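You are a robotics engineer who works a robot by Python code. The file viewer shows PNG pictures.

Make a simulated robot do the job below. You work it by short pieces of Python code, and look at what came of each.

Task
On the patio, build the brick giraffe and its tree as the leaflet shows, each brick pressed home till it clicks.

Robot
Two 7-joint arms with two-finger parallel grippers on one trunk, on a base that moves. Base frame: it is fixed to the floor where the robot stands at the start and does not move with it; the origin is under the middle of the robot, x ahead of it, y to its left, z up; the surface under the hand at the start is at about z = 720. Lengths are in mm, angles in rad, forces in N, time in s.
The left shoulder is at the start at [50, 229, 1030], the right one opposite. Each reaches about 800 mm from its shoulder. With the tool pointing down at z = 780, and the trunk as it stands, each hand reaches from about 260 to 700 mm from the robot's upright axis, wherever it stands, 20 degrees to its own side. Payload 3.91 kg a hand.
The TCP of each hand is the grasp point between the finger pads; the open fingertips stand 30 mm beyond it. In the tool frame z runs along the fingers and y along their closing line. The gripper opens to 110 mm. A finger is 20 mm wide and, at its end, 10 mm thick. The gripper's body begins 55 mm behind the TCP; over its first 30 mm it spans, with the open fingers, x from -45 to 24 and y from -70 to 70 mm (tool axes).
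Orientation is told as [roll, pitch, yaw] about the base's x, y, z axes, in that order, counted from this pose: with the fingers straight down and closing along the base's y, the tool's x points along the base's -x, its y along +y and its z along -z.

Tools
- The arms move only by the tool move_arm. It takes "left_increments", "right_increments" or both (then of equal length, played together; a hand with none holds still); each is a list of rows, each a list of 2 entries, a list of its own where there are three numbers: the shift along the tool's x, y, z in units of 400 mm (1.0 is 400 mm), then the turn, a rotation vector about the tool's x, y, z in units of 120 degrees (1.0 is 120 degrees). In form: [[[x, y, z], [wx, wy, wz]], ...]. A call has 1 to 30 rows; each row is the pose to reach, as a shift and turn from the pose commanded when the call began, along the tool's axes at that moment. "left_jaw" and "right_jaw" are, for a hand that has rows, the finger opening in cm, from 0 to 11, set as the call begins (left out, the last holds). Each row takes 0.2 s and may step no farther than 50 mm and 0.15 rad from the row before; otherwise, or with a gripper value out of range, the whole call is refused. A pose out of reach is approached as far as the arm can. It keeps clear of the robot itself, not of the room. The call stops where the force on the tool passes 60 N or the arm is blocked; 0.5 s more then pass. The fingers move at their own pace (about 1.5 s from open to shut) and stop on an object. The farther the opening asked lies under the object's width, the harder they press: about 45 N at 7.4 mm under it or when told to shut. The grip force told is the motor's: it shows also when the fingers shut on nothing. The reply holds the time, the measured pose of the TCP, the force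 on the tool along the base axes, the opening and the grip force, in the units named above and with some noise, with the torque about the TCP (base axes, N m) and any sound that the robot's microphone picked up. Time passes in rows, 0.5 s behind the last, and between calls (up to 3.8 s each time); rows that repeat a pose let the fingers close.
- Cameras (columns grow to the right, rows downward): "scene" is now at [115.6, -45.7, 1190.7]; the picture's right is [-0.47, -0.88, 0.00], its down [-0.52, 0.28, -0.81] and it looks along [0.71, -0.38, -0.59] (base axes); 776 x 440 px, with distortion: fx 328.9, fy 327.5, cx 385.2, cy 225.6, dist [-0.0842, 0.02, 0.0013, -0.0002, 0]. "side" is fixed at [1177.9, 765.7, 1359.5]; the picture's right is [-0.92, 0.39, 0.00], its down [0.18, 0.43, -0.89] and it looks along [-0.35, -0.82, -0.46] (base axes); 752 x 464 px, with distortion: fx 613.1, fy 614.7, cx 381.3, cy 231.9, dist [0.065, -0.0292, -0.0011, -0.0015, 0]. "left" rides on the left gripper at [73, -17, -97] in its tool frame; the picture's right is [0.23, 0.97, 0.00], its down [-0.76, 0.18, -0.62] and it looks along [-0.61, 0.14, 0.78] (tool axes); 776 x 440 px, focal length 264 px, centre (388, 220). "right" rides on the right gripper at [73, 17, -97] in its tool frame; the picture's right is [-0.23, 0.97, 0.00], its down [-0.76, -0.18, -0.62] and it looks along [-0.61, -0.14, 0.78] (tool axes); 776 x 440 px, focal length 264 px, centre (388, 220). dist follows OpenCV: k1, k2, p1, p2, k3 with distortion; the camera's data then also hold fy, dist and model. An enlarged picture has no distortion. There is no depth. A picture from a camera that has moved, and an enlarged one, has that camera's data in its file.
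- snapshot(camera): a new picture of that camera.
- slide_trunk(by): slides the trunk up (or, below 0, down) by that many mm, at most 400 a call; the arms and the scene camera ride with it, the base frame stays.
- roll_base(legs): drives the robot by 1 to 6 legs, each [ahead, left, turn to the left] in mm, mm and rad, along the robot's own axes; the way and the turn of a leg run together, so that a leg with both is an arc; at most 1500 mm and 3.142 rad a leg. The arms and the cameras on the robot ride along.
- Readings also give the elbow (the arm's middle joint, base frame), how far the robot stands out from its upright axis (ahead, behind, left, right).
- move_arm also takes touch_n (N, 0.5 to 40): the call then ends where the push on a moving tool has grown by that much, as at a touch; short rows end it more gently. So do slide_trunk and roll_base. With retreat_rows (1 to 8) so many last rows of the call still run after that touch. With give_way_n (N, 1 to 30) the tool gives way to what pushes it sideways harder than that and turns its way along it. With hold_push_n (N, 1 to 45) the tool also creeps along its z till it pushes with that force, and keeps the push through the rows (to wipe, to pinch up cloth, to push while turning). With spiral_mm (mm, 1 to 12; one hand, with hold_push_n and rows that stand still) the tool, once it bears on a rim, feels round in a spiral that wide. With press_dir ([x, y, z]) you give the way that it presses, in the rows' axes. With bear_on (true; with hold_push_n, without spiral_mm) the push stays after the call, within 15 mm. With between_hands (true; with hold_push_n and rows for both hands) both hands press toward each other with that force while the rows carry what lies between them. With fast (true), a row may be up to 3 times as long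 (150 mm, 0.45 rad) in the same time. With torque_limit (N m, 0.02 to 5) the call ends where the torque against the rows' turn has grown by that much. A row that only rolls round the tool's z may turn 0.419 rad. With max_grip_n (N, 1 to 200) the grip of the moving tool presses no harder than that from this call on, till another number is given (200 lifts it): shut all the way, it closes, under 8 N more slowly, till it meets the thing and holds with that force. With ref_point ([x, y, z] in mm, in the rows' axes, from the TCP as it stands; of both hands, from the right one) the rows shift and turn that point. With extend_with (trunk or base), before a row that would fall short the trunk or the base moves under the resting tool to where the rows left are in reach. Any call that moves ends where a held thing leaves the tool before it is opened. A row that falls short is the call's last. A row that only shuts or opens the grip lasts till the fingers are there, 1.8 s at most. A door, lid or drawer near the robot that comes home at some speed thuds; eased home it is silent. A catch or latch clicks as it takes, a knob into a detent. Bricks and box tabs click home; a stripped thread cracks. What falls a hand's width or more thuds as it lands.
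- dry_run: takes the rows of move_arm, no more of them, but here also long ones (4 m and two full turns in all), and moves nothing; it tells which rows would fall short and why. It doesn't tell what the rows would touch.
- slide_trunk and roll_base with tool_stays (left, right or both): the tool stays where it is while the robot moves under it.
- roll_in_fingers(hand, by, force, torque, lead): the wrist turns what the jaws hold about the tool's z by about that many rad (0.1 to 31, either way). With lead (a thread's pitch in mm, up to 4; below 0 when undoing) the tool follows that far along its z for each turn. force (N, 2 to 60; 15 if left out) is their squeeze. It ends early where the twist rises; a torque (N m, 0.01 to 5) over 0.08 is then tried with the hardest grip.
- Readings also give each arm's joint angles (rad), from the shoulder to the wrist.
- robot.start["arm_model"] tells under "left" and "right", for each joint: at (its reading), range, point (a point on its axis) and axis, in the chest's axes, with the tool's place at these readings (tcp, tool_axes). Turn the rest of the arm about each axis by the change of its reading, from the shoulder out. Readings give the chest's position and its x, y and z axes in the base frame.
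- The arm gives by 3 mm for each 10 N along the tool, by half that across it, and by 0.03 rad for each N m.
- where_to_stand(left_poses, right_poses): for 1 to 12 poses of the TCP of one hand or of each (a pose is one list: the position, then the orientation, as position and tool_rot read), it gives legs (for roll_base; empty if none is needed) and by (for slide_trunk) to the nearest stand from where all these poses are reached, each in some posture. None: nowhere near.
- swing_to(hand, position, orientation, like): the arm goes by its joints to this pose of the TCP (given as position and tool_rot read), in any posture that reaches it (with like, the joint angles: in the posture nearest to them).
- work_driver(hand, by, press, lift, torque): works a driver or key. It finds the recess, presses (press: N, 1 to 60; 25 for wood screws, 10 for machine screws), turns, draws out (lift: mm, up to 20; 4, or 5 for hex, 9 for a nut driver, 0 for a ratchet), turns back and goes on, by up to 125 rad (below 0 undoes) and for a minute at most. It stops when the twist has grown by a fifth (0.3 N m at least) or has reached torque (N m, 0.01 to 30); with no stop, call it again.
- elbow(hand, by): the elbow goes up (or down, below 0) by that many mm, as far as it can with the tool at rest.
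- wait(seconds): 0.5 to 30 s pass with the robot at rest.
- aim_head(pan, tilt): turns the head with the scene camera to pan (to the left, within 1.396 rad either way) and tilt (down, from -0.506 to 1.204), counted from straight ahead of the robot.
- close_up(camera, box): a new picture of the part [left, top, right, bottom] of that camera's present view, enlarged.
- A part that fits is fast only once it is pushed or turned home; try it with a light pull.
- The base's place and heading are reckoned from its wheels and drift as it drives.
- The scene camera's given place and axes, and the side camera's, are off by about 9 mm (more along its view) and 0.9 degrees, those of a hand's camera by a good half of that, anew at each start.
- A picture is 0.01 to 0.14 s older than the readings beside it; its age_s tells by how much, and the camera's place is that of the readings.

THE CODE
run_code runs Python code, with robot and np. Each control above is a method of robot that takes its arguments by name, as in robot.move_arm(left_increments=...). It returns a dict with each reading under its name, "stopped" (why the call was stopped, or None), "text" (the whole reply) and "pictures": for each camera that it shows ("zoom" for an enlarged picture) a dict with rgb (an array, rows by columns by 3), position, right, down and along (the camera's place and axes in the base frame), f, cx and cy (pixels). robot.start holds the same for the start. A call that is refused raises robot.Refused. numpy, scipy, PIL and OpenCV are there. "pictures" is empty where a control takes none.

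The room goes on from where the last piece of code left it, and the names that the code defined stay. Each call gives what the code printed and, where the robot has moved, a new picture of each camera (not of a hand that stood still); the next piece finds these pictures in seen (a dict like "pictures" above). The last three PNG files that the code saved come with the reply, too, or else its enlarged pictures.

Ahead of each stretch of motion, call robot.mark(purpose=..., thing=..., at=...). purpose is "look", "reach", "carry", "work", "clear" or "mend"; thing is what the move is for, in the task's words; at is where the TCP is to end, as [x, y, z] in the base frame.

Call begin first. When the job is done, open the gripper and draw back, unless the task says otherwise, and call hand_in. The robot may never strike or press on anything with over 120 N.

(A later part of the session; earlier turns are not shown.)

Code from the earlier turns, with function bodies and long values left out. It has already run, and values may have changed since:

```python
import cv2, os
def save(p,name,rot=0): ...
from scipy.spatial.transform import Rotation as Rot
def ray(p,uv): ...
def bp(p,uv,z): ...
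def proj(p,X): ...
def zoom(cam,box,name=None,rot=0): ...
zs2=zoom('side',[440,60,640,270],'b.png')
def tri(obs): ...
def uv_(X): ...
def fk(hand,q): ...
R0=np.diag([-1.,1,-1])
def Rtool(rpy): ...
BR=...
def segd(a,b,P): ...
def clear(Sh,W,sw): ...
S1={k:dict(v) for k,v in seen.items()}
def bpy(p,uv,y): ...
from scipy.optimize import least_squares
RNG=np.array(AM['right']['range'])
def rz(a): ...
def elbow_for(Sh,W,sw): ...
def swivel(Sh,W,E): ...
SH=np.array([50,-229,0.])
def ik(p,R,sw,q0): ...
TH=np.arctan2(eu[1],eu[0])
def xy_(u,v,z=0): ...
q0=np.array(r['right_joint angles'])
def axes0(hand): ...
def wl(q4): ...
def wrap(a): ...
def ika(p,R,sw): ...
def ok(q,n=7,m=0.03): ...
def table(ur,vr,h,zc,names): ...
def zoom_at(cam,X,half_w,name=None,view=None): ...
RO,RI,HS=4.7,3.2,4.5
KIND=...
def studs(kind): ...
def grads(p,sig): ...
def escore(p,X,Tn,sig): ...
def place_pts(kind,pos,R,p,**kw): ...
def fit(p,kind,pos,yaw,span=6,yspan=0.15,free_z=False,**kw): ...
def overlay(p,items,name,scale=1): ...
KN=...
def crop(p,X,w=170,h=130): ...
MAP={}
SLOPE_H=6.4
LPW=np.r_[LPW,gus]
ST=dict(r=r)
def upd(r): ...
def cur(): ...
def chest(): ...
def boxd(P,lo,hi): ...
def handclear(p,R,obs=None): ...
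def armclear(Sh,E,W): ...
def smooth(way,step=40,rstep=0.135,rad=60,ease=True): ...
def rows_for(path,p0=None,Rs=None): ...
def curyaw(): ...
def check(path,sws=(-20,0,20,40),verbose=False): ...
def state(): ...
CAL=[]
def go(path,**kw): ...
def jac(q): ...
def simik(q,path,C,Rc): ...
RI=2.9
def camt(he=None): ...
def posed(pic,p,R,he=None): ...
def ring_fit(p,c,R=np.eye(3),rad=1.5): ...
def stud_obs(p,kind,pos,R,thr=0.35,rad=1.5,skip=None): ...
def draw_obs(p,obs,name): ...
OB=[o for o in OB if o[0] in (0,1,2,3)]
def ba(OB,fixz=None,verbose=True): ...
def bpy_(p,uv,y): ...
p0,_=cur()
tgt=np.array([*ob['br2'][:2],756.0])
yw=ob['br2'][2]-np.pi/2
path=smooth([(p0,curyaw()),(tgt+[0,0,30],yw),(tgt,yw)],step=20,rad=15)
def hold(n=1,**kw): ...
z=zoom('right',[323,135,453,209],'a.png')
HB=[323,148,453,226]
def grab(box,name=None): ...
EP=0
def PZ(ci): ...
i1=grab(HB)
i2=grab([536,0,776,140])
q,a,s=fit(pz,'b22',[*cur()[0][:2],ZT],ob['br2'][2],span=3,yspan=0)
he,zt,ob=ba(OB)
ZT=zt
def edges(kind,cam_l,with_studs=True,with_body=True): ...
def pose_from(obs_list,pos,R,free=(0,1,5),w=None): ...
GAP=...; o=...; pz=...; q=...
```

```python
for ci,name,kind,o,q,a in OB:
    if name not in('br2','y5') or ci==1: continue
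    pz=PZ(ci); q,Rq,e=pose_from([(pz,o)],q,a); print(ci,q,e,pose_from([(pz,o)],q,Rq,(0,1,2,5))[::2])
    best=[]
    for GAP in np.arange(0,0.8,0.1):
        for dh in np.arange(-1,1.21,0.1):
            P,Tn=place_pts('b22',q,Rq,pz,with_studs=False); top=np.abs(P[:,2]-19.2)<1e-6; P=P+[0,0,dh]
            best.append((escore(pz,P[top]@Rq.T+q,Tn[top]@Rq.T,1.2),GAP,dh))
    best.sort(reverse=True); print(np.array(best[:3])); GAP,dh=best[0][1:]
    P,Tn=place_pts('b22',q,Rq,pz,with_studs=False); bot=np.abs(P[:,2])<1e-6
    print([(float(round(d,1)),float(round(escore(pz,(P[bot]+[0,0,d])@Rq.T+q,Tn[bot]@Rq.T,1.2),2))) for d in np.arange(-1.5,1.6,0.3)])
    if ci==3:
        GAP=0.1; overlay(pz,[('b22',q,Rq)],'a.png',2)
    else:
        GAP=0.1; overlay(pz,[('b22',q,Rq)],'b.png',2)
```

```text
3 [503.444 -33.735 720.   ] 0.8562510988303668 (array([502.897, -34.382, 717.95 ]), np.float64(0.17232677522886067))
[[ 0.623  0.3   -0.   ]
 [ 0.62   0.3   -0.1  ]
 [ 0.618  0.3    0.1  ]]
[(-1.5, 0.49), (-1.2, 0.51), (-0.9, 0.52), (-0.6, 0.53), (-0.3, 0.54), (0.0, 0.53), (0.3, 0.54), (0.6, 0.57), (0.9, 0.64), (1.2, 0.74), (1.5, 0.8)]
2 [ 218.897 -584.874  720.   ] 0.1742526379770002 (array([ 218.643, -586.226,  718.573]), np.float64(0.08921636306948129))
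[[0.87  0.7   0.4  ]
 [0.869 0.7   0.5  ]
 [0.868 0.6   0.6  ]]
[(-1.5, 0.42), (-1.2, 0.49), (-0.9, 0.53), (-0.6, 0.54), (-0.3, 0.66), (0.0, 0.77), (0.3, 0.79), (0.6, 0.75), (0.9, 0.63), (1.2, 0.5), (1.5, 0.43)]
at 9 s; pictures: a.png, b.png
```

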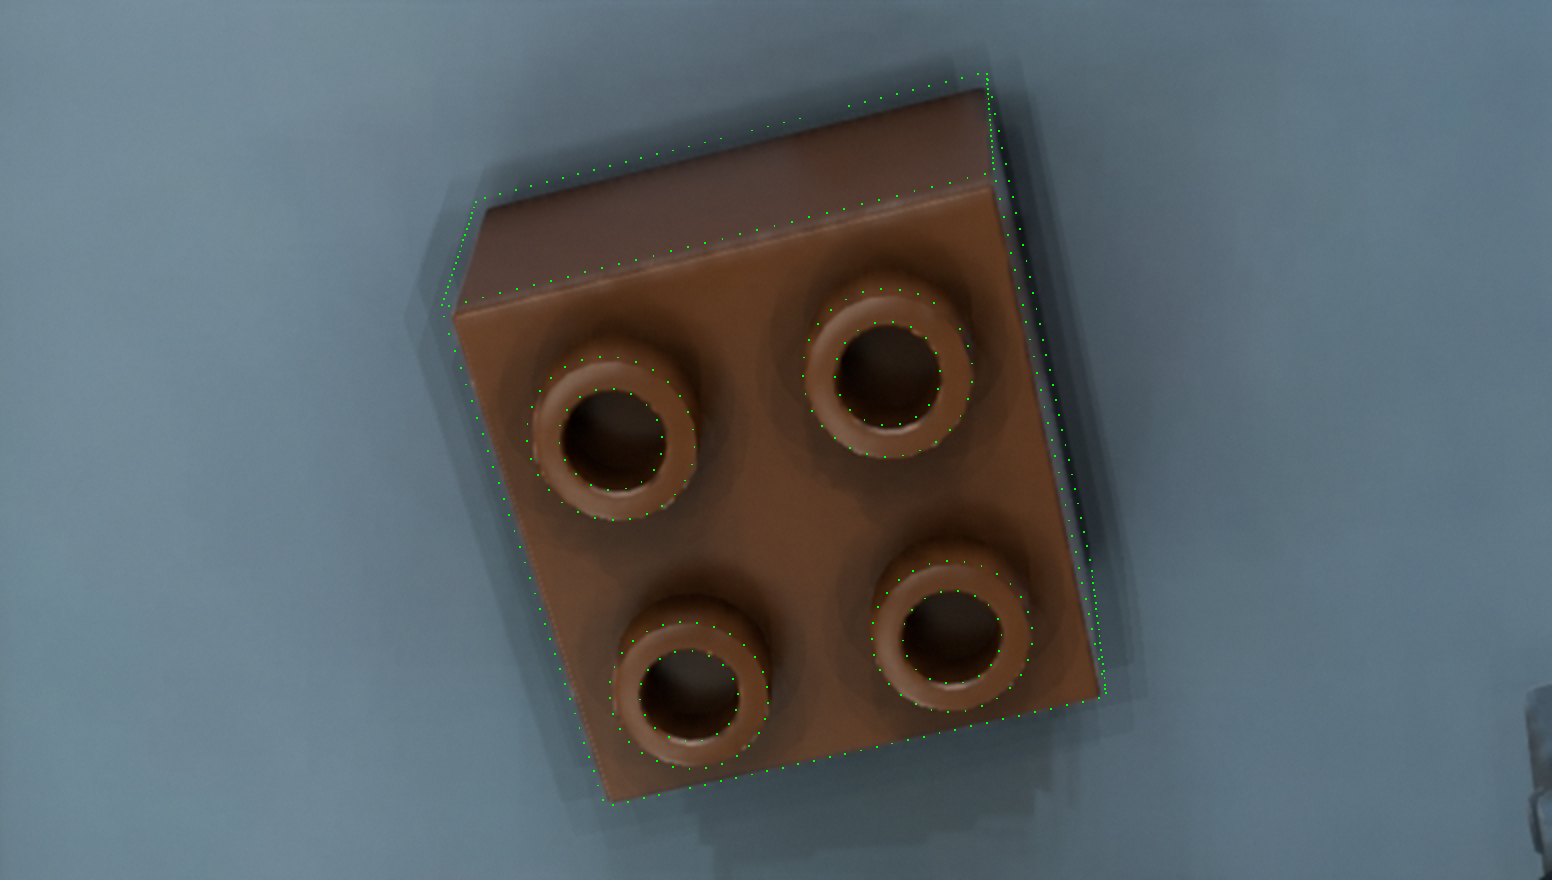

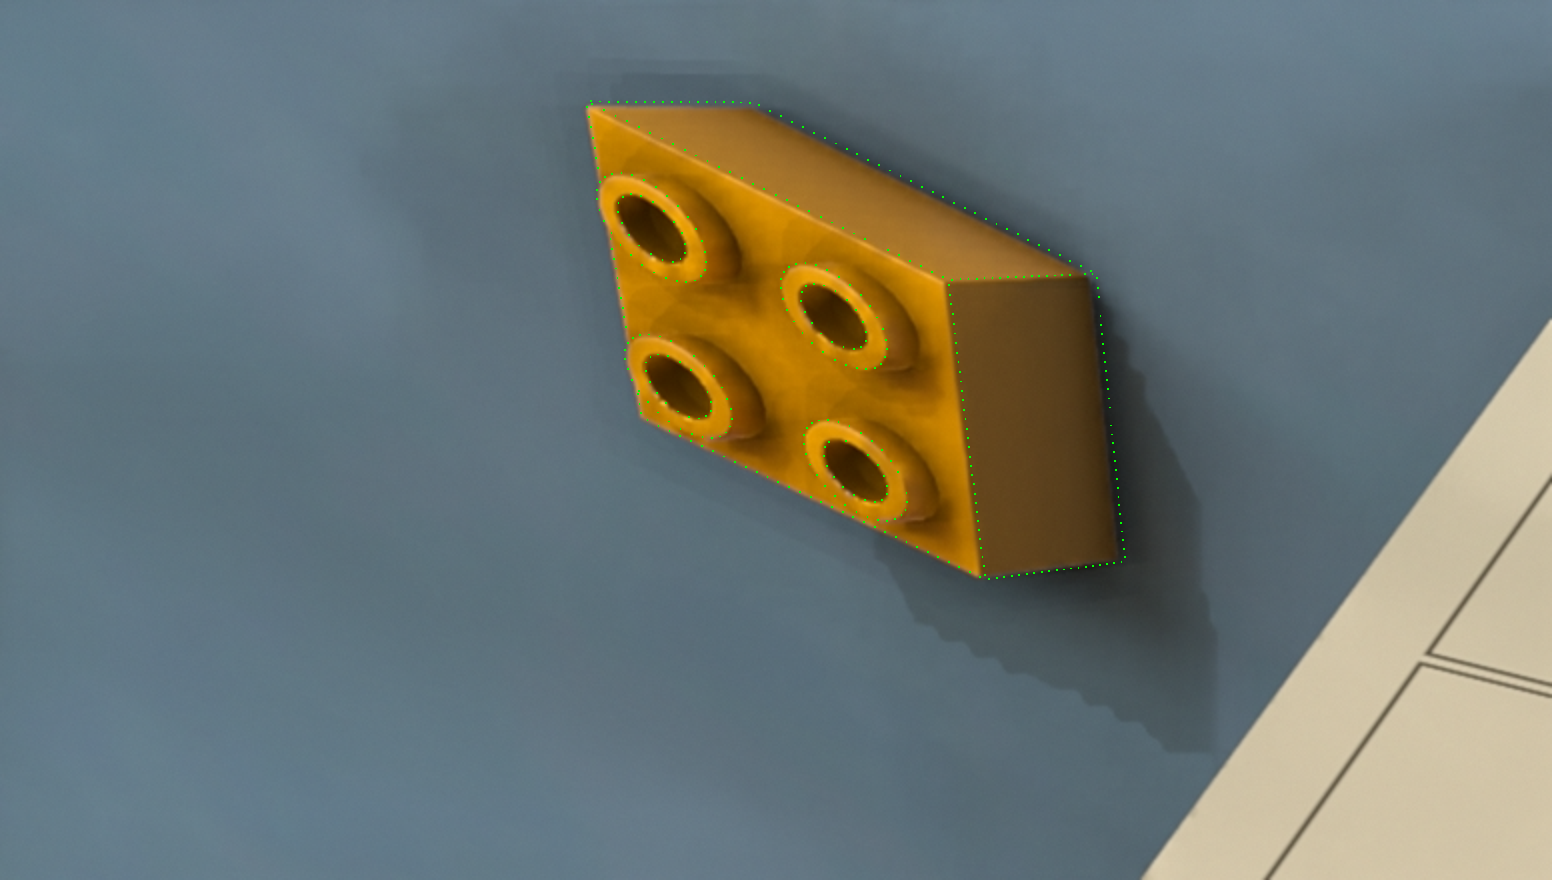

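```python
GAP=0.45;HS=4.0;RO=4.6
he,zt,ob=ba([(ci,n,k,[(np.r_[s[:2],KIND[k][2]+HS],uv,sc) for s,uv,sc in o],q,a) for ci,n,k,o,q,a in OB]); HE=he; ZT=zt
OB=[(ci,n,k,[(np.r_[s[:2],KIND[k][2]+HS],uv,sc) for s,uv,sc in o],q,a) for ci,n,k,o,q,a in OB]
qa=np.array([1.178,0.218,-1.566,1.187,-1.897,1.358,-0.159]); qb=np.array([1.084,0.131,-1.604,0.998,-1.937,1.239,-0.225])
Q=simik(qa,path,*chest()); print(Q[-1],qb)
mid=RNG.mean(1); wid=RNG[:,1]-RNG[:,0]
for q in (q0,qa,qb):
    J=jac(q)[2]; nv=np.linalg.svd(J)[2][-1]; nv*=np.sign(nv[0]); print(nv,'mid',nv@(q-mid),'midw',nv@((q-mid)/wid**2)*20,'rest',nv@(q-q0))
```

```text
HE [ 1.161  0.751 -0.379] [-0.314  0.027 -0.004] sd [0.64  1.574 3.746] [0.073 0.079 0.429] ZT 718.2471036863883 3.770779323207873 rms 0.490842693584701
br2 [503.414 -33.958] -23.405969608321907
br2h [504.475 -34.597] -23.777544160138714
plate [700.521  -0.747] 46.72827193348605
y5 [ 218.979 -586.049] -42.02040390258485
[[-0.024 -0.    -0.225  0.001 -0.001  0.   ]
 [-0.536 -0.413  0.321  0.001 -0.     0.   ]
 [ 0.586  0.414 -0.07   0.     0.001 -0.001]]
[ 1.084  0.139 -1.604  1.013 -1.942  1.239 -0.218] [ 1.084  0.131 -1.604  0.998 -1.937  1.239 -0.225]
[ 0.524  0.253 -0.639  0.     0.225 -0.449 -0.012] mid -0.5000969629696336 midw -0.7879539273662979 rest 0.0
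[ 0.383  0.002 -0.649  0.     0.532 -0.365  0.126] mid -0.4060237124110414 midw -0.3513332609962696 rest 0.6367487663318415
[ 0.334 -0.011 -0.664  0.     0.573 -0.319  0.13 ] mid -0.3991370950493628 midw -0.2815204667185558 rest 0.6204550994519035
at 9 s; pictures: none, as the robot has not moved
```

```python
def armq(q,C,Rc):
    t,R,pts=fk('right',q); return C+Rc@pts[1],C+Rc@pts[3],C+Rc@pts[5],C+Rc@t,Rc@R
def checkq(path,q=None,CR=None,verbose=False):
    C,Rc=chest() if CR is None else CR
    Q=simik(ST['r']['right_joint angles'] if q is None else q,path,C,Rc); ac=[];hc=[];sw=[];ds=[]
    for qq in Q:
        Sh,E,W,t,R=armq(qq,C,Rc); ac.append(round(armclear(Sh,E,W))); hc.append(round(handclear(t,R))); sw.append(round(np.degrees(swivel(Sh,W,E)))); ds.append(round(np.linalg.norm(W-Sh)))
    Q=np.array(Q); mg=np.minimum(Q-RNG[:,0],RNG[:,1]-Q).min(0)
    print(len(path),'rows; arm clear',min(ac),'@',int(np.argmin(ac)),'hand',min(hc),'@',int(np.argmin(hc)),'swivel',sw[0],min(sw),max(sw),sw[-1],'reach',min(ds),max(ds),'joint margins',mg.round(2))
    if verbose: print(' arm',ac,'\n hand',hc,'\n sw',sw)
    return Q
def q_at_swivel(q,sw):
    t,R,_=fk('right',q); return min(ika(t,R,np.radians(sw)),key=lambda s:np.linalg.norm(s-q))
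def base_now():
    C,Rc=chest(); return C,np.arctan2(Rc[1,0],Rc[0,0])
def leg_to(ur,vr,h):
    C,a=base_now(); d=rz(-a)@(xy_(ur,vr,C[2])-C); th=wrap(TH+np.radians(h)-a)
    k=(th/2)/np.sin(th/2) if abs(th)>1e-6 else 1
    d=rz(-th/2)@d*k; return [float(d[0]),float(d[1]),float(th)]
def drive_poses(legs,C=None,a=None):
    if C is None: C,a=base_now()
    C=C.copy(); out=[]
    for l in legs:
        for i in range(20):
            C=C+rz(a+l[2]/40)@np.array([l[0],l[1],0])/20; a+=l[2]/20; out.append((C.copy(),a))
    return out
def check_drive(legs,q):
    ac=[];hc=[];th=[]
    for C,a in drive_poses(legs):
        Sh,E,W,t,R=armq(q,C,rz(a)); ac.append(round(armclear(Sh,E,W))); hc.append(round(handclear(t,R)))
        th.append(round(330-max(uv_(C+rz(a)@np.array([82,s*105,0]))[0]+65 for s in (-1,1))))
    print('drive: arm',min(ac),'hand',min(hc),'thigh gap',min(th),'end',uv_(C),np.degrees(a-TH),'tcp',uv_(t),'shoulder',uv_(Sh)); return C,rz(a)
p0,_=cur(); yw=curyaw()
lift=smooth([(p0,yw),(p0+[0,0,60],yw),(xy_(400,290,890),yw)],rad=40); Q=checkq(lift)
qe=q_at_swivel(Q[-1],28); print(qe,fk('right',qe)[2][3]-fk('right',Q[-1])[2][3])
legs=[leg_to(98,300,52)]; print(legs); CR=check_drive(legs,qe)
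PL=[np.array([*ob['plate'][:2],ZT]),ob['plate'][2]]
def site(col,row=3,layer=0,PLp=None):
    """centre on stud-grid lines: col from the giraffe's tail end (left), row across; z of the brick's underside"""
    q,a=PL if PLp is None else PLp
    return q+rz(a)@np.array([112-16*col,16*(row-3),6.4+19.2*layer])
print(uv_(site(2)),uv_(site(6)),uv_(site(12)))
_,_,_,t,R=armq(qe,*CR); YP=PL[1]-np.pi
p1=smooth([(t,yw+legs[0][2]),(site(2)+[0,0,70],YP)]); Q=checkq(p1,qe,CR)
way=[(site(2)+[0,0,38],YP),(site(2)+[0,0,100],YP),(MAP['br1'][0]+[0,0,110],np.radians(-89)),(MAP['br1'][0]+[0,0,36],np.radians(-89)),(MAP['br1'][0]+[0,0,110],np.radians(-89)),(site(6)+[0,0,100],YP),(site(6)+[0,0,38],YP),(site(6)+[0,0,100],YP),(MAP['rd1'][0]+[0,0,100],np.radians(-178)),(MAP['rd1'][0]+[0,0,36],np.radians(-178)),(site(12)+[0,0,100],YP),(site(12)+[0,0,38],YP)]
Q=checkq(smooth(way,rad=10),Q[-1],CR,True)
```

```text
5 rows; arm clear 57 @ 0 hand 41 @ 4 swivel -9 -9 -8 -9 reach 491 546 joint margins [1.69 0.56 0.97 1.03 0.93 0.52 2.8 ]
[ 1.682  0.215 -2.124  1.408 -1.355  1.072 -0.055] [ 17.37   27.857 109.166]
[[286.3884309222425, 133.1798045155646, 0.181481980793329]]
drive: arm 111 hand 58 thigh gap 34 end [  98.     300.001 1196.1  ] 52.0 tcp [439.983 657.061 889.935] shoulder [ 309.238  198.415 1196.1  ]
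[526.66  544.519 724.647] [524.795 480.546 724.647] [521.998 384.587 724.647]
6 rows; arm clear 149 @ 5 hand 250 @ 5 swivel 29 29 35 35 reach 460 485 joint margins [1.29 0.65 0.23 0.95 1.32 0.96 2.59]
35 rows; arm clear 55 @ 34 hand 90 @ 32 swivel 35 34 41 41 reach 280 542 joint margins [ 1.16  0.9  -0.03  0.19  0.56  1.1   2.32]
 arm [144, 159, 163, 152, 139, 125, 112, 96, 78, 82, 101, 107, 113, 120, 128, 137, 139, 125, 135, 144, 147, 151, 153, 148, 142, 125, 113, 129, 125, 114, 99, 84, 68, 59, 55] 
 hand [250, 248, 222, 196, 173, 146, 121, 103, 95, 97, 105, 117, 133, 146, 158, 173, 186, 187, 186, 189, 197, 208, 222, 238, 256, 261, 246, 220, 187, 156, 127, 102, 90, 92, 94] 
 sw [35, 34, 34, 35, 35, 35, 36, 36, 36, 36, 36, 36, 36, 36, 36, 35, 36, 38, 36, 35, 35, 36, 36, 36, 36, 38, 39, 39, 39, 39, 38, 37, 38, 40, 41]
at 9 s; pictures: none, as the robot has not moved
```

```python
robot.mark(purpose="carry",thing="brown 2x2 brick to the baseplate",at=(site(2)+[0,0,38]).tolist())
lift=smooth([(p0,yw),(p0+[0,0,115],yw)]); go(lift); state()
upd(robot.elbow(hand="right",by=95)); state()
legs=[leg_to(98,300,52)]; CR=check_drive(legs,np.array(ST['r']['right_joint angles']))
```

```text
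t 10.6 stopped None | p [503.5 -35.  875.5] uv [400. 308.] rot [-0.001, -0.002, -1.979] F [0.3, -0.1, -0.8] T [-0.02, -0.03, 0.0] w 30.2 grip 44.9
  q [1.264, 0.241, -1.531, 1.285, -1.847, 1.457, -0.108] swivel -8 elbow [ 444.   17. 1105.] clear 93 58 chest [  -0.3    0.9 1196.1] base [-1.8, 5.3, 0.0]
   ["right joints allow a turn about the tool's z of: [3.491, -2.793]"]
t 12.1 stopped None | p [503.6 -34.5 875.5] uv [399. 309.] rot [-0.001, 0.0, -1.979] F [0.3, -1.0, -0.4] T [0.05, 0.02, 0.03] w 30.2 grip 44.9
  q [1.604, 0.159, -2.082, 1.285, -1.379, 1.098, -0.093] swivel 25 elbow [ 441.   43. 1197.] clear 105 58 chest [  -0.5    0.2 1198.2] base [-1.8, 5.3, 0.0]
drive: arm 106 hand 76 thigh gap 34 end [  98.     300.001 1198.2  ] 52.0 tcp [435.58  676.581 875.323] shoulder [ 309.238  198.415 1198.2  ]
at 12 s; pictures: scene, right, side
```

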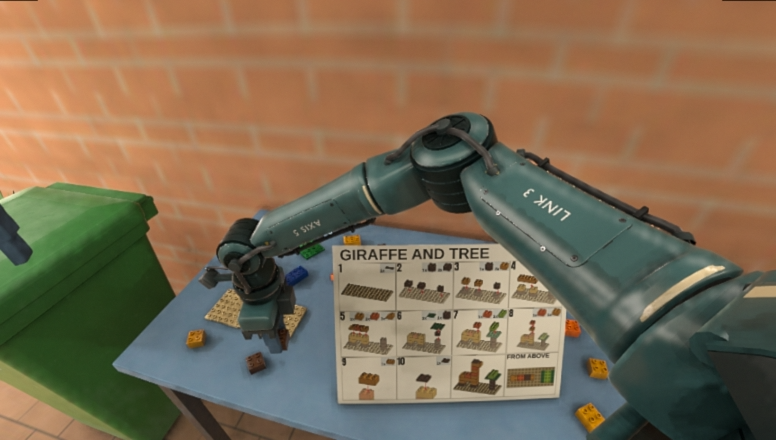

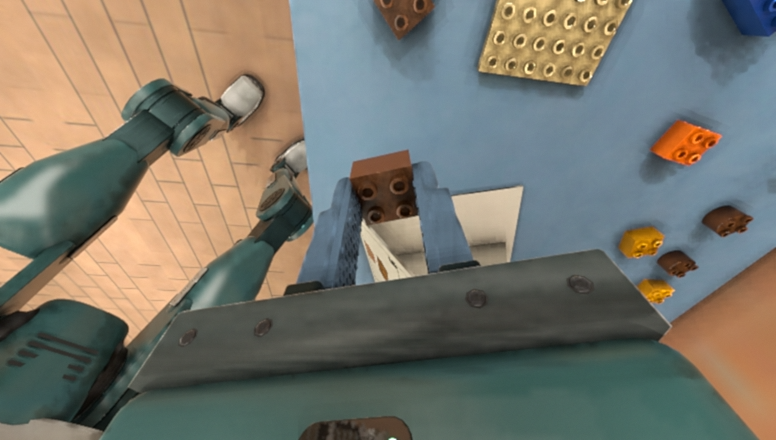

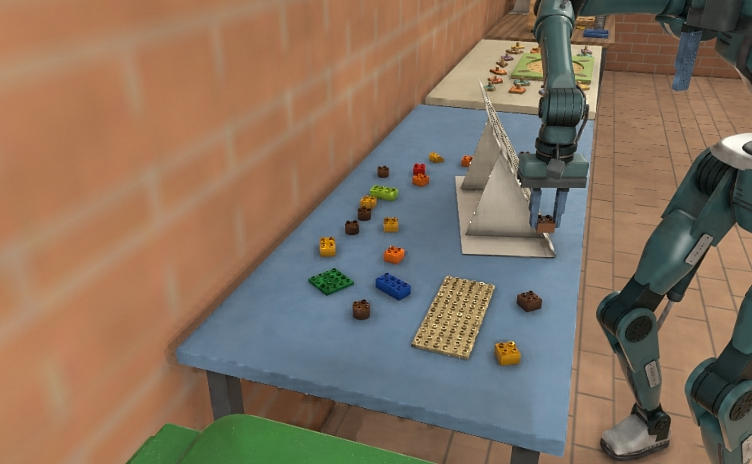

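```python
v=posed(seen['right'],*cur())
print('edge',uv_(bp(v,[[290,2],[300,110],[310,205]],ZT)))
print('leaflet base corner',uv_(bp(v,[523,186],ZT+2)),'side said',uv_(bp(zs2,[208,423],722)))
i4=grab([470,0,650,102]); pz=PZ(i4); q,a,s=fit(pz,'base',[*ob['plate'][:2],ZT],ob['plate'][2],span=1.5,yspan=0); o=stud_obs(pz,'base',q,a,thr=0.5); OB.append((i4,'plate','base',o,q,a)); print(q,len(o))
for n in ('or1','y3','rd2'):
    z=zoom_at('right',MAP[n][0]+[0,10,10],65,None,v); pz=posed(z,*cur()); q,a,s=fit(pz,KN[n],[*MAP[n][0][:2],ZT],MAP[n][1],span=16.5,yspan=0); print(n,q,q-MAP[n][0],np.degrees(a-MAP[n][1]),s,uv_(q-MAP[n][0]))
he,zt,ob=ba(OB); HE=he; ZT=zt
os.system('rm -f *_zoom.png')
```

```text
edge [[321.391 383.593 718.247]
 [319.71  306.149 718.247]
 [318.779 198.396 718.247]]
leaflet base corner [557.581 246.114 720.247] side said [566.583 236.022 722.   ]
[699.339  -1.855 718.247] 18
or1 [ 720.982 -225.353  718.247] [-0.538 12.992 -1.753] -0.17124176503751748 0.7691454343002405 [-9.029  9.358 -1.753]
y3 [ 671.501 -352.56   718.247] [-0.331 14.05  -1.753] 0.12591089548202133 0.7680774882392875 [-9.576 10.286 -1.753]
rd2 [ 757.857 -372.159  718.247] [-0.172 14.104 -1.753] 0.20844847652993034 0.7018975333523892 [-9.493 10.432 -1.753]
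HE [ 1.487  0.801 -0.314] [-0.302  0.027 -0.025] sd [0.604 1.56  3.737] [0.069 0.076 0.43 ] ZT 718.4365912215654 3.762393736080728 rms 0.5123452601944823
br2 [503.037 -33.894] -23.3812725339907
br2h [504.09  -34.528] -23.754444544808525
plate [700.121  -0.595] 46.752483255750725
y5 [ 218.883 -585.973] -42.00045725082481
[[-0.029 -0.003 -0.075  0.001 -0.001  0.   ]
 [ 1.027  0.283 -0.836  0.     0.    -0.   ]
 [-1.097 -0.614  0.574  0.    -0.     0.   ]
 [ 0.041  0.211  0.18   0.     0.001 -0.001]]
at 12 s; pictures: 081_zoom.png, 082_zoom.png, 083_zoom.png
```

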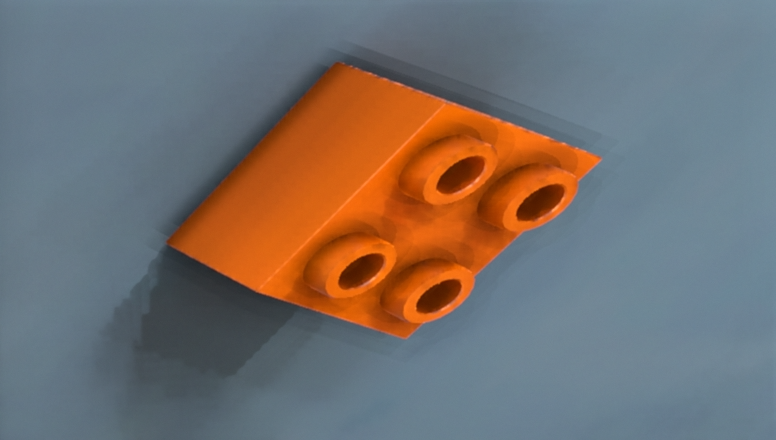

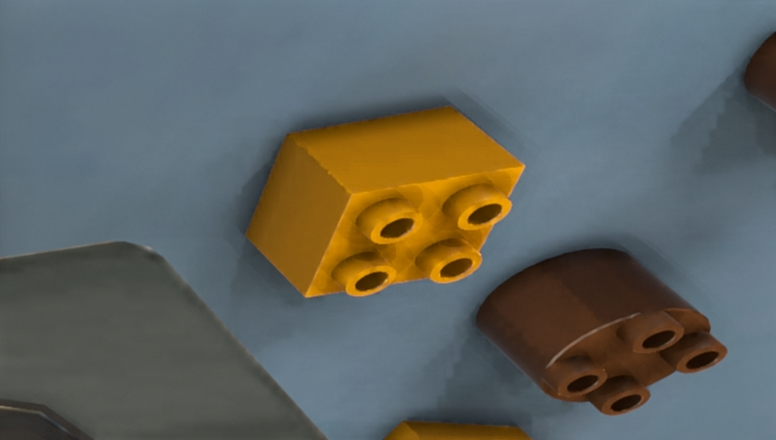

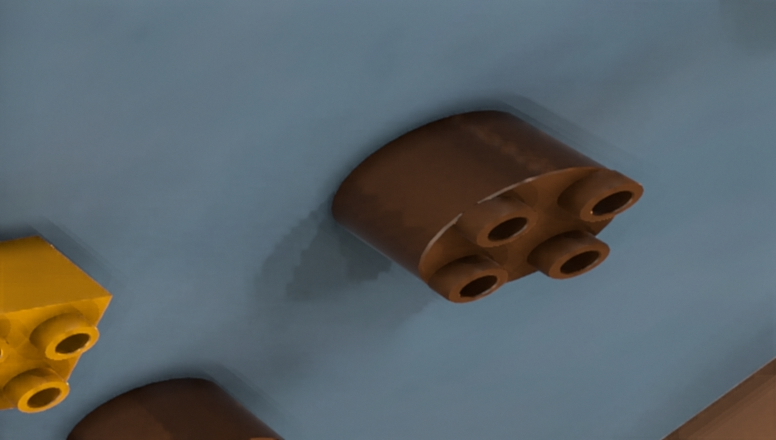

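```python
for n in MAP: MAP[n]=(np.array([MAP[n][0][0]-0.5,MAP[n][0][1]+13.5,ZT]),MAP[n][1])
MAP['y5']=(np.array([*ob['y5'][:2],ZT]),ob['y5'][2])
LPW=LPW+xy_(-7,7,-2)
PL=[np.array([*ob['plate'][:2],ZT]),ob['plate'][2]]
legs=[leg_to(93,305,52)]; CR=check_drive(legs,np.array(ST['r']['right_joint angles']))
upd(robot.roll_base(legs=legs)); state(); print(uv_(chest()[0]),np.degrees(base_now()[1]-TH)); EP+=1
```

```text
drive: arm 101 hand 67 thigh gap 39 end [  93.     305.001 1198.2  ] 52.0 tcp [430.58  681.581 875.323] shoulder [ 304.238  203.415 1198.2  ]
t 18.2 stopped stopped in leg 1: the robot was blocked (the scanner: something stands in the base's way); the commanded pose is now the measured one | p [699.6 144.3 875.2] uv [427. 572.] rot [-0.002, 0.008, -1.852] F [-0.5, -0.3, -0.5] T [0.01, -0.01, 0.01] w 30.2 grip 45.1
  q [1.6, 0.164, -2.079, 1.286, -1.382, 1.094, -0.094] swivel 26 elbow [ 504.  315. 1199.] clear 152 281 chest [ 194.7  114.4 1197.7] base [192.2, 111.3, 0.133]
   ['stops so far: 1', "stopped in leg 1: the robot was blocked (the scanner: something stands in the base's way); the commanded pose is now the measured one"]
[  69.636  214.817 1197.7  ] 48.90950228757018
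at 18 s; pictures: scene, right, left, side
```

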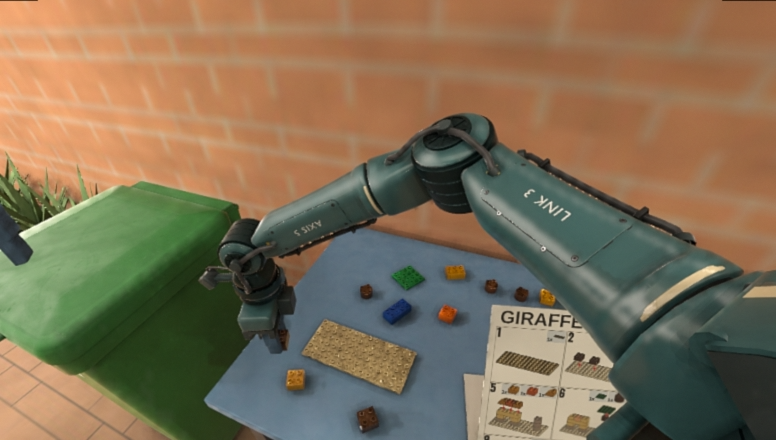

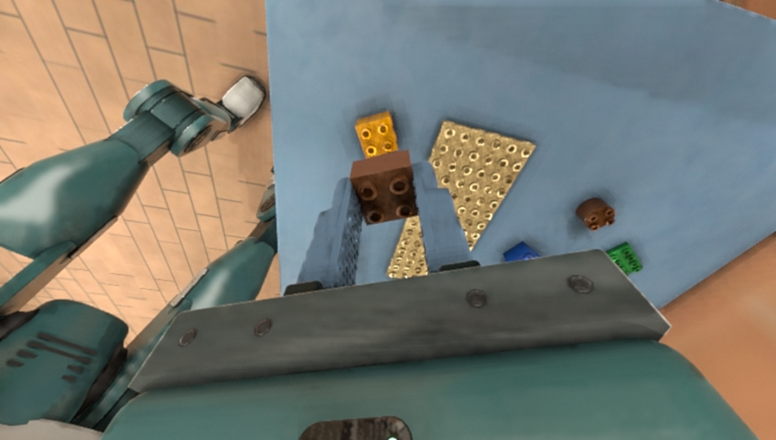

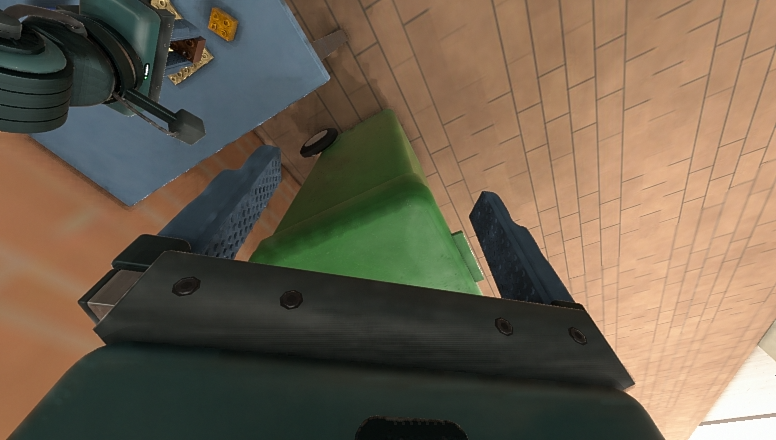

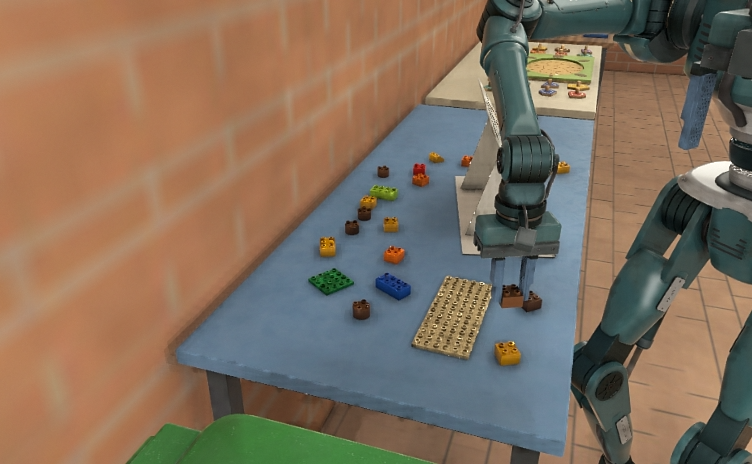

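```python
for n,(q,a) in MAP.items(): BR[n]=tuple(uv_(q)[:2])
BR['plL']=tuple(uv_(site(2))[:2]);BR['plR']=tuple(uv_(site(12))[:2])
LP=uv_(LPW)
def table2(us,vs,h,zc,names,z=756):
    Rc=rz(TH+np.radians(h)); C=xy_(us,vs,zc)-Rc@SH; Su=np.array([us,vs,zc],float); print('centre',uv_(C).round(0),'shoulder',Su,'heading',h)
    for n in names:
        u,v=BR[n]; p=Rc.T@(xy_(u,v,z)-C); d=np.linalg.norm(p+[0,0,190]-SH)
        if d>606: print('  ',n,'far',round(d));continue
        out=[]
        for s in (0,15,30,45,60):
            qs=[q for q in ika(p,Rc.T@Rtool([0,0,YP]),np.radians(s)) if ok(q,6,0.15) and q[5]>0]
            Wd=xy_(u,v,z+190); Sh=xy_(us,vs,zc)
            out.append('%d:%s'%(s,'x' if not qs else '%d(%.1f %.1f %.1f|%.1f %.1f)'%(armclear(Sh,elbow_for(Sh,Wd,np.radians(s)),Wd),*qs[0][[0,1,2,4,6]])))
        print('  ',n,round(d),' '.join(out))
left=['br1','rd1','y1','y3','rd2','rd3','or1','y4','green','lime','y23','plL','plR']
table2(298,200,72,1198,left)
table2(272,200,49,1198,left)
right=['y26','slope','or3','y5','brpl','or2','rd4','lime','y4']
table2(298,-150,72,1180,right)
table2(298,-350,72,1180,right)
zoom('side',[520,250,752,464],'a.png')
```

```text
centre [  65.  223. 1198.] shoulder [ 298.  200. 1198.] heading 72
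   br1 335 0:-14(0.4 1.1 -1.2|-2.4 0.8) 15:22(1.0 1.1 -1.9|-2.3 0.9) 30:59(1.4 1.0 -2.4|-2.3 1.1) 45:x 60:x
   rd1 560 0:30(0.8 0.9 -1.1|-1.8 -0.3) 15:60(1.0 1.0 -1.5|-1.6 -0.3) 30:89(1.2 1.0 -1.9|-1.3 -0.3) 45:115(1.4 0.9 -2.3|-1.1 -0.4) 60:x
   y1 453 0:42(1.0 0.8 -1.6|-2.0 0.6) 15:94(1.2 0.8 -1.9|-1.9 0.7) 30:139(1.4 0.7 -2.3|-1.7 0.7) 45:x 60:x
   y3 506 0:-1(-0.8 1.0 0.5|-1.9 -0.8) 15:28(-0.9 1.1 0.5|-1.7 -0.8) 30:x 45:x 60:93(0.5 1.6 -1.7|-1.0 -0.9)
   rd2 575 0:12(-0.2 1.1 0.0|-1.8 -1.0) 15:38(-0.2 1.3 -0.3|-1.5 -1.0) 30:64(0.0 1.3 -0.7|-1.3 -1.0) 45:86(0.5 1.4 -1.3|-1.0 -1.1) 60:104(1.0 1.4 -2.1|-0.7 -1.2)
   rd3 575 0:12(-0.5 1.1 0.3|-1.8 -1.2) 15:35(-0.5 1.2 0.2|-1.5 -1.2) 30:59(-0.6 1.3 -0.1|-1.3 -1.2) 45:80(-0.4 1.4 -0.4|-1.0 -1.2) 60:97(0.2 1.5 -1.3|-0.7 -1.3)
   or1 478 0:11(-0.5 1.1 0.1|-2.0 -0.4) 15:47(-0.5 1.3 -0.1|-1.8 -0.4) 30:74(-0.2 1.5 -0.5|-1.6 -0.3) 45:x 60:x
   y4 595 0:12(-0.5 1.1 0.4|-1.7 -1.4) 15:28(-0.5 1.2 0.2|-1.5 -1.4) 30:44(-0.5 1.2 -0.1|-1.2 -1.4) 45:58(-0.5 1.3 -0.4|-0.9 -1.5) 60:70(-0.3 1.4 -0.8|-0.6 -1.6)
   green 590 0:29(0.7 1.0 -1.0|-1.7 -0.7) 15:49(0.9 1.0 -1.4|-1.5 -0.7) 30:67(1.0 1.0 -1.7|-1.2 -0.7) 45:83(1.2 1.0 -2.1|-0.9 -0.8) 60:x
   lime 596 0:9(-0.6 1.0 0.6|-1.7 -1.6) 15:23(-0.7 1.1 0.4|-1.5 -1.6) 30:36(-0.8 1.2 0.2|-1.2 -1.6) 45:48(-0.8 1.2 -0.0|-0.9 -1.6) 60:59(-0.7 1.3 -0.3|-0.6 -1.7)
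   y23 603 0:27(0.6 1.1 -0.7|-1.7 -1.1) 15:40(0.7 1.1 -1.1|-1.4 -1.1) 30:52(0.8 1.1 -1.4|-1.2 -1.1) 45:62(0.9 1.1 -1.8|-0.9 -1.1) 60:70(1.0 1.1 -2.2|-0.6 -1.2)
   plL 484 0:29(0.8 0.9 -1.3|-2.0 0.3) 15:75(1.1 0.9 -1.8|-1.8 0.3) 30:118(1.4 0.9 -2.2|-1.6 0.3) 45:x 60:x
   plR 384 0:-19(-0.1 1.2 -0.5|-2.2 0.2) 15:6(0.3 1.3 -1.0|-2.1 0.4) 30:31(1.2 1.3 -2.1|-2.0 0.5) 45:x 60:x
centre [  66.  313. 1198.] shoulder [ 272.  200. 1198.] heading 49
   br1 344 0:-10(0.9 0.9 -1.7|-2.3 0.6) 15:16(1.2 0.9 -2.1|-2.3 0.8) 30:x 45:x 60:x
   rd1 578 0:22(1.1 0.6 -1.5|-1.8 -0.4) 15:48(1.2 0.6 -1.8|-1.5 -0.4) 30:73(1.3 0.5 -2.1|-1.3 -0.5) 45:97(1.4 0.5 -2.4|-1.0 -0.5) 60:x
   y1 461 0:30(1.1 0.5 -1.8|-2.0 0.5) 15:82(1.3 0.4 -2.0|-1.9 0.6) 30:133(1.5 0.3 -2.3|-1.7 0.6) 45:x 60:x
   y3 529 0:-4(0.1 1.2 -0.4|-1.9 -0.9) 15:22(0.3 1.3 -0.8|-1.7 -0.9) 30:46(0.8 1.3 -1.5|-1.4 -0.9) 45:67(1.4 1.3 -2.3|-1.2 -0.9) 60:x
   rd2 598 0:12(0.8 1.0 -1.0|-1.7 -1.2) 15:27(0.9 1.0 -1.4|-1.4 -1.2) 30:42(1.0 1.0 -1.7|-1.2 -1.2) 45:55(1.1 1.0 -2.1|-0.9 -1.3) 60:66(1.2 0.9 -2.4|-0.6 -1.3)
   rd3 598 0:12(0.6 1.0 -0.8|-1.7 -1.3) 15:26(0.7 1.1 -1.2|-1.4 -1.3) 30:40(0.9 1.1 -1.6|-1.2 -1.4) 45:52(1.0 1.1 -1.9|-0.9 -1.4) 60:62(1.2 1.0 -2.3|-0.6 -1.5)
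   or1 499 0:6(0.5 1.1 -0.9|-1.9 -0.5) 15:38(0.8 1.2 -1.4|-1.7 -0.5) 30:63(1.3 1.1 -2.0|-1.6 -0.4) 45:x 60:x
   y4 far 618
   green far 612
   lime far 618
   y23 far 626
   plL 497 0:18(1.1 0.6 -1.6|-1.9 0.2) 15:64(1.3 0.6 -1.9|-1.8 0.2) 30:107(1.4 0.5 -2.2|-1.6 0.2) 45:x 60:x
   plR 400 0:-29(0.7 1.1 -1.3|-2.2 0.2) 15:-1(1.1 1.1 -1.8|-2.1 0.3) 30:24(1.4 1.0 -2.3|-2.0 0.4) 45:x 60:x
centre [  65. -127. 1180.] shoulder [ 298. -150. 1180.] heading 72
   y26 294 0:x 15:x 30:x 45:x 60:x
   slope 515 0:89(-1.0 0.9 0.8|-1.9 -1.1) 15:91(2.0 2.2 -2.4|-1.7 -1.1) 30:x 45:x 60:86(1.2 1.8 -2.4|-0.9 -1.2)
   or3 437 0:x 15:52(1.9 2.4 -2.3|-1.9 -0.8) 30:52(1.7 2.3 -2.4|-1.7 -0.8) 45:52(1.4 2.1 -2.4|-1.6 -0.7) 60:52(1.1 2.0 -2.3|-1.4 -0.8)
   y5 374 0:x 15:x 30:x 45:x 60:x
   brpl 389 0:x 15:x 30:x 45:x 60:x
   or2 504 0:-13(-0.6 1.1 0.3|-1.9 -0.7) 15:1(-0.7 1.3 0.2|-1.7 -0.6) 30:16(-0.8 1.4 0.2|-1.5 -0.6) 45:30(-0.1 1.6 -0.8|-1.3 -0.7) 60:41(-0.9 1.7 -0.2|-1.0 -0.8)
   rd4 603 0:2(0.3 1.2 -0.4|-1.7 -1.2) 15:12(0.4 1.2 -0.8|-1.4 -1.2) 30:22(0.5 1.2 -1.2|-1.2 -1.2) 45:31(0.7 1.3 -1.6|-0.9 -1.3) 60:37(0.9 1.2 -2.0|-0.6 -1.3)
   lime 585 0:4(0.6 1.1 -0.7|-1.7 -0.8) 15:22(0.7 1.2 -1.2|-1.5 -0.8) 30:38(1.0 1.2 -1.6|-1.2 -0.8) 45:50(1.2 1.2 -2.1|-1.0 -0.9) 60:x
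   y4 far 623
centre [  65. -327. 1180.] shoulder [ 298. -350. 1180.] heading 72
   y26 274 0:131(-0.9 1.0 0.0|-2.6 0.4) 15:131(-0.9 1.2 -0.1|-2.5 0.6) 30:131(-0.5 1.4 -0.6|-2.6 0.8) 45:x 60:x
   slope 508 0:112(-0.5 1.1 0.2|-1.9 -0.6) 15:112(-0.5 1.3 0.1|-1.7 -0.6) 30:111(-0.5 1.5 -0.2|-1.5 -0.6) 45:x 60:x
   or3 431 0:52(-0.7 1.1 0.4|-2.0 -0.3) 15:52(-0.9 1.2 0.3|-1.9 -0.3) 30:x 45:52(-0.0 1.6 -0.9|-1.6 -0.2) 60:52(-0.8 1.8 -0.4|-1.4 -0.2)
   y5 351 0:71(-1.0 0.9 0.4|-2.2 -0.2) 15:x 30:x 45:71(0.9 1.7 -1.9|-2.1 0.3) 60:71(-0.5 1.8 -0.7|-2.2 0.5)
   brpl 313 0:x 15:x 30:x 45:x 60:166(1.1 1.9 -2.4|-2.5 0.5)
   or2 564 0:7(0.7 1.1 -1.0|-1.8 -0.5) 15:12(0.9 1.1 -1.4|-1.5 -0.5) 30:16(1.2 1.1 -1.9|-1.3 -0.5) 45:20(1.4 1.0 -2.3|-1.0 -0.6) 60:x
   rd4 far 646
   lime far 671
   y4 far 722
at 18 s; pictures: a.png
```

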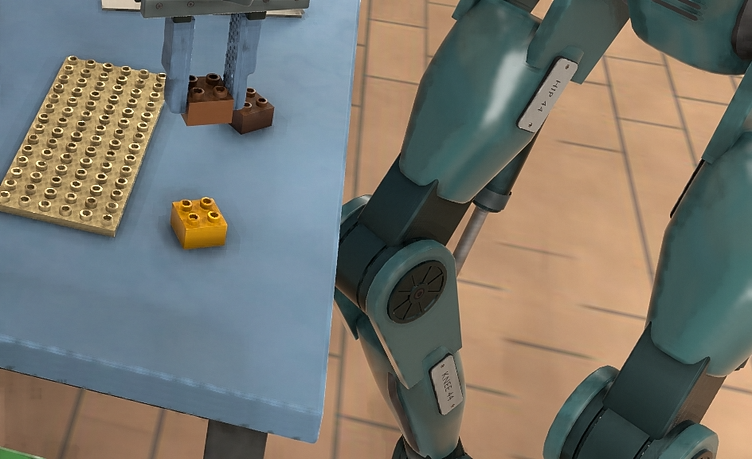

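```python
def view(): 
    return posed(robot.snapshot(camera='right')['pictures']['right'],*cur())
def zbox(X,pad=8,v=None,minw=130):
    """enlarged picture round the points X"""
    v=v or posed(dict(f=263.5,cx=388.,cy=220.),*cur()); uv=proj(v,X).reshape(-1,2)
    lo=np.maximum(uv.min(0)-pad,0); hi=np.minimum(uv.max(0)+pad,[776,440]); c=(lo+hi)/2
    w=min(max(hi[0]-lo[0],(hi[1]-lo[1])*776/440,minw),776); h=w*440/776
    c=np.array([np.clip(c[0],w/2,776-w/2),np.clip(c[1],h/2,440-h/2)])
    return [c[0]-w/2,c[1]-h/2,c[0]+w/2,c[1]+h/2]
def corners(kind,q,a):
    nx,ny,h,_=KIND[kind]; R=rz(a) if np.isscalar(a) else a
    return np.array([[x*nx*8,y*ny*8,z] for x in(-1,1) for y in(-1,1) for z in(0,h+4)])@R.T+q
def shift_world(q_old,a_old,q_new,a_new):
    """carry the whole map along with a re-measured object (odometry drift)"""
    global LPW,PL
    R=rz(a_new-a_old); f=lambda X:(np.array(X)-q_old*[1,1,0])@R.T+q_new*[1,1,0]
    LPW=f(LPW)
    for n in MAP: MAP[n]=(f(MAP[n][0]),MAP[n][1]+a_new-a_old)
    PL=[f(PL[0]),PL[1]+a_new-a_old]
ci=grab(zbox(corners('b22',*MAP['y1']))); pz=PZ(ci); q,a,s=fit(pz,'b22',*MAP['y1'],span=12,yspan=0); print('y1',q-MAP['y1'][0],np.degrees(a-MAP['y1'][1]),s)
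ci=grab([425,110,580,198]); pz=PZ(ci); q,a,s=fit(pz,'base',PL[0]+q-MAP['y1'][0],PL[1],span=4.5,yspan=0); o=stud_obs(pz,'base',q,a,thr=0.55); q,Rq,e=pose_from([(pz,o)],q,a,(0,1,2,5)); a=Rot.from_matrix(Rq).as_euler('xyz')[2]; print('plate',q-PL[0],np.degrees(a-PL[1]),len(o),e); draw_obs(pz,o,'b.png')
shift_world(PL[0],PL[1],q,a)
def held(kind,g,Rg,box=None,free=(0,1,2,5),span=3,name='a.png',rad=1.5,use_fit=True):
    """pose of the held brick in the tool frame; g,Rg: guess (bottom centre, axes)"""
    box=box or zbox(corners(kind,g,Rg),pad=4,v=posed(dict(f=263.5,cx=388.,cy=220.),np.zeros(3),np.eye(3)))
    z=zoom('right',box); pz=posed(z,np.zeros(3),R0)      # tool upright at the origin
    qw=R0@g; Rw=R0@Rg
    o=stud_obs(pz,kind,qw,Rw,thr=0.45,rad=span)
    qw,Rw,e=pose_from([(pz,o)],qw,Rw,free); o=stud_obs(pz,kind,qw,Rw,thr=0.45,rad=0.6); qw,Rw,e=pose_from([(pz,o)],qw,Rw,free)
    overlay(pz,[(kind,qw,Rw)],name,1)
    print('held',R0.T@qw,'rpy',np.degrees(Rot.from_matrix(Rw).as_euler('xyz')).round(2),'n',len(o),'rms',round(e,2))
    return R0.T@qw,R0.T@Rw,(pz,o)
g,Rg,ho=held('b22',np.array([0,0,37.3]),R0.T@rz(0))
print(pose_from([ho],R0@g,R0@Rg,(0,1,2,3,4,5))[0],np.degrees(Rot.from_matrix(pose_from([ho],R0@g,R0@Rg,(0,1,2,3,4,5))[1]).as_euler('xyz')))
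```

```text
y1 [1.65  0.416 0.   ] 0.3147128470503792 0.7469677648395538
plate [2.847 3.232 0.943] -0.0583944603631989 23 0.28992852365855604
held [-0.63   0.345 37.908] rpy [ 0.    0.   -0.09] n 4 rms 0.17
[  0.913   0.371 -38.093] [ 0.137 -0.396 -0.028]
at 18 s; pictures: b.png, a.png
```

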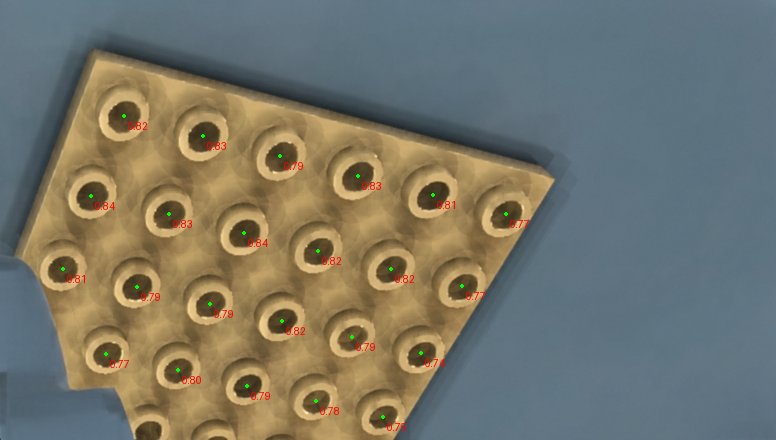

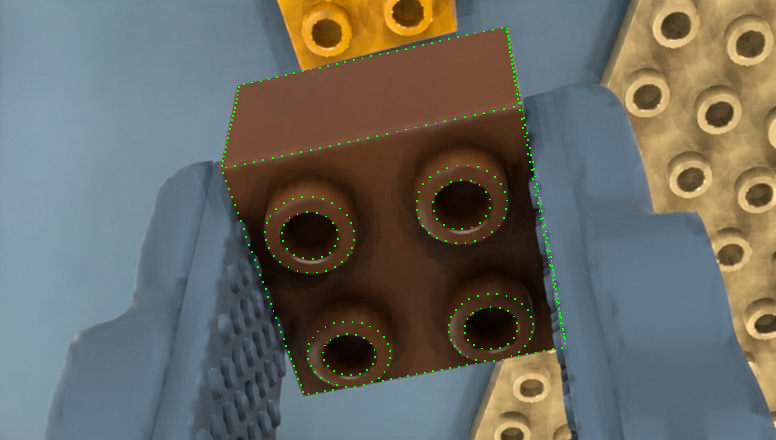

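```python
PL[0][2]=ZT
def tcp_for(S_,yaw,g): return S_-Rtool([0,0,yaw])@g
YP=PL[1]-np.pi
p0,_=cur(); tgt=tcp_for(site(2),YP,g)+[0,0,16]
path=smooth([(p0,curyaw()),(tgt+[0,0,45],YP),(tgt,YP)],rad=40); checkq(path)
robot.mark(purpose="carry",thing="brown 2x2 brick onto the baseplate (rear hoof)",at=tcp_for(site(2),YP,g).tolist())
go(path); state()
```

```text
6 rows; arm clear 80 @ 5 hand 243 @ 4 swivel 25 25 27 27 reach 515 562 joint margins [1.38 0.58 0.44 0.91 1.48 0.92 2.93]
t 19.9 stopped None | p [757.2  59.7 776.4] uv [527. 547.] rot [0.004, -0.002, -2.327] F [-0.6, -0.4, -0.8] T [-0.02, 0.02, -0.01] w 30.2 grip 45.0
  q [1.381, 0.209, -2.117, 0.946, -1.374, 0.99, 0.042] swivel 26 elbow [ 509.  296. 1128.] clear 78 242 chest [ 194.7  114.4 1197.7] base [192.2, 111.3, 0.133]
   ["right joints allow a turn about the tool's z of: [2.967, -2.967]", 'stops so far: 1']
at 20 s; pictures: scene, right, side
```

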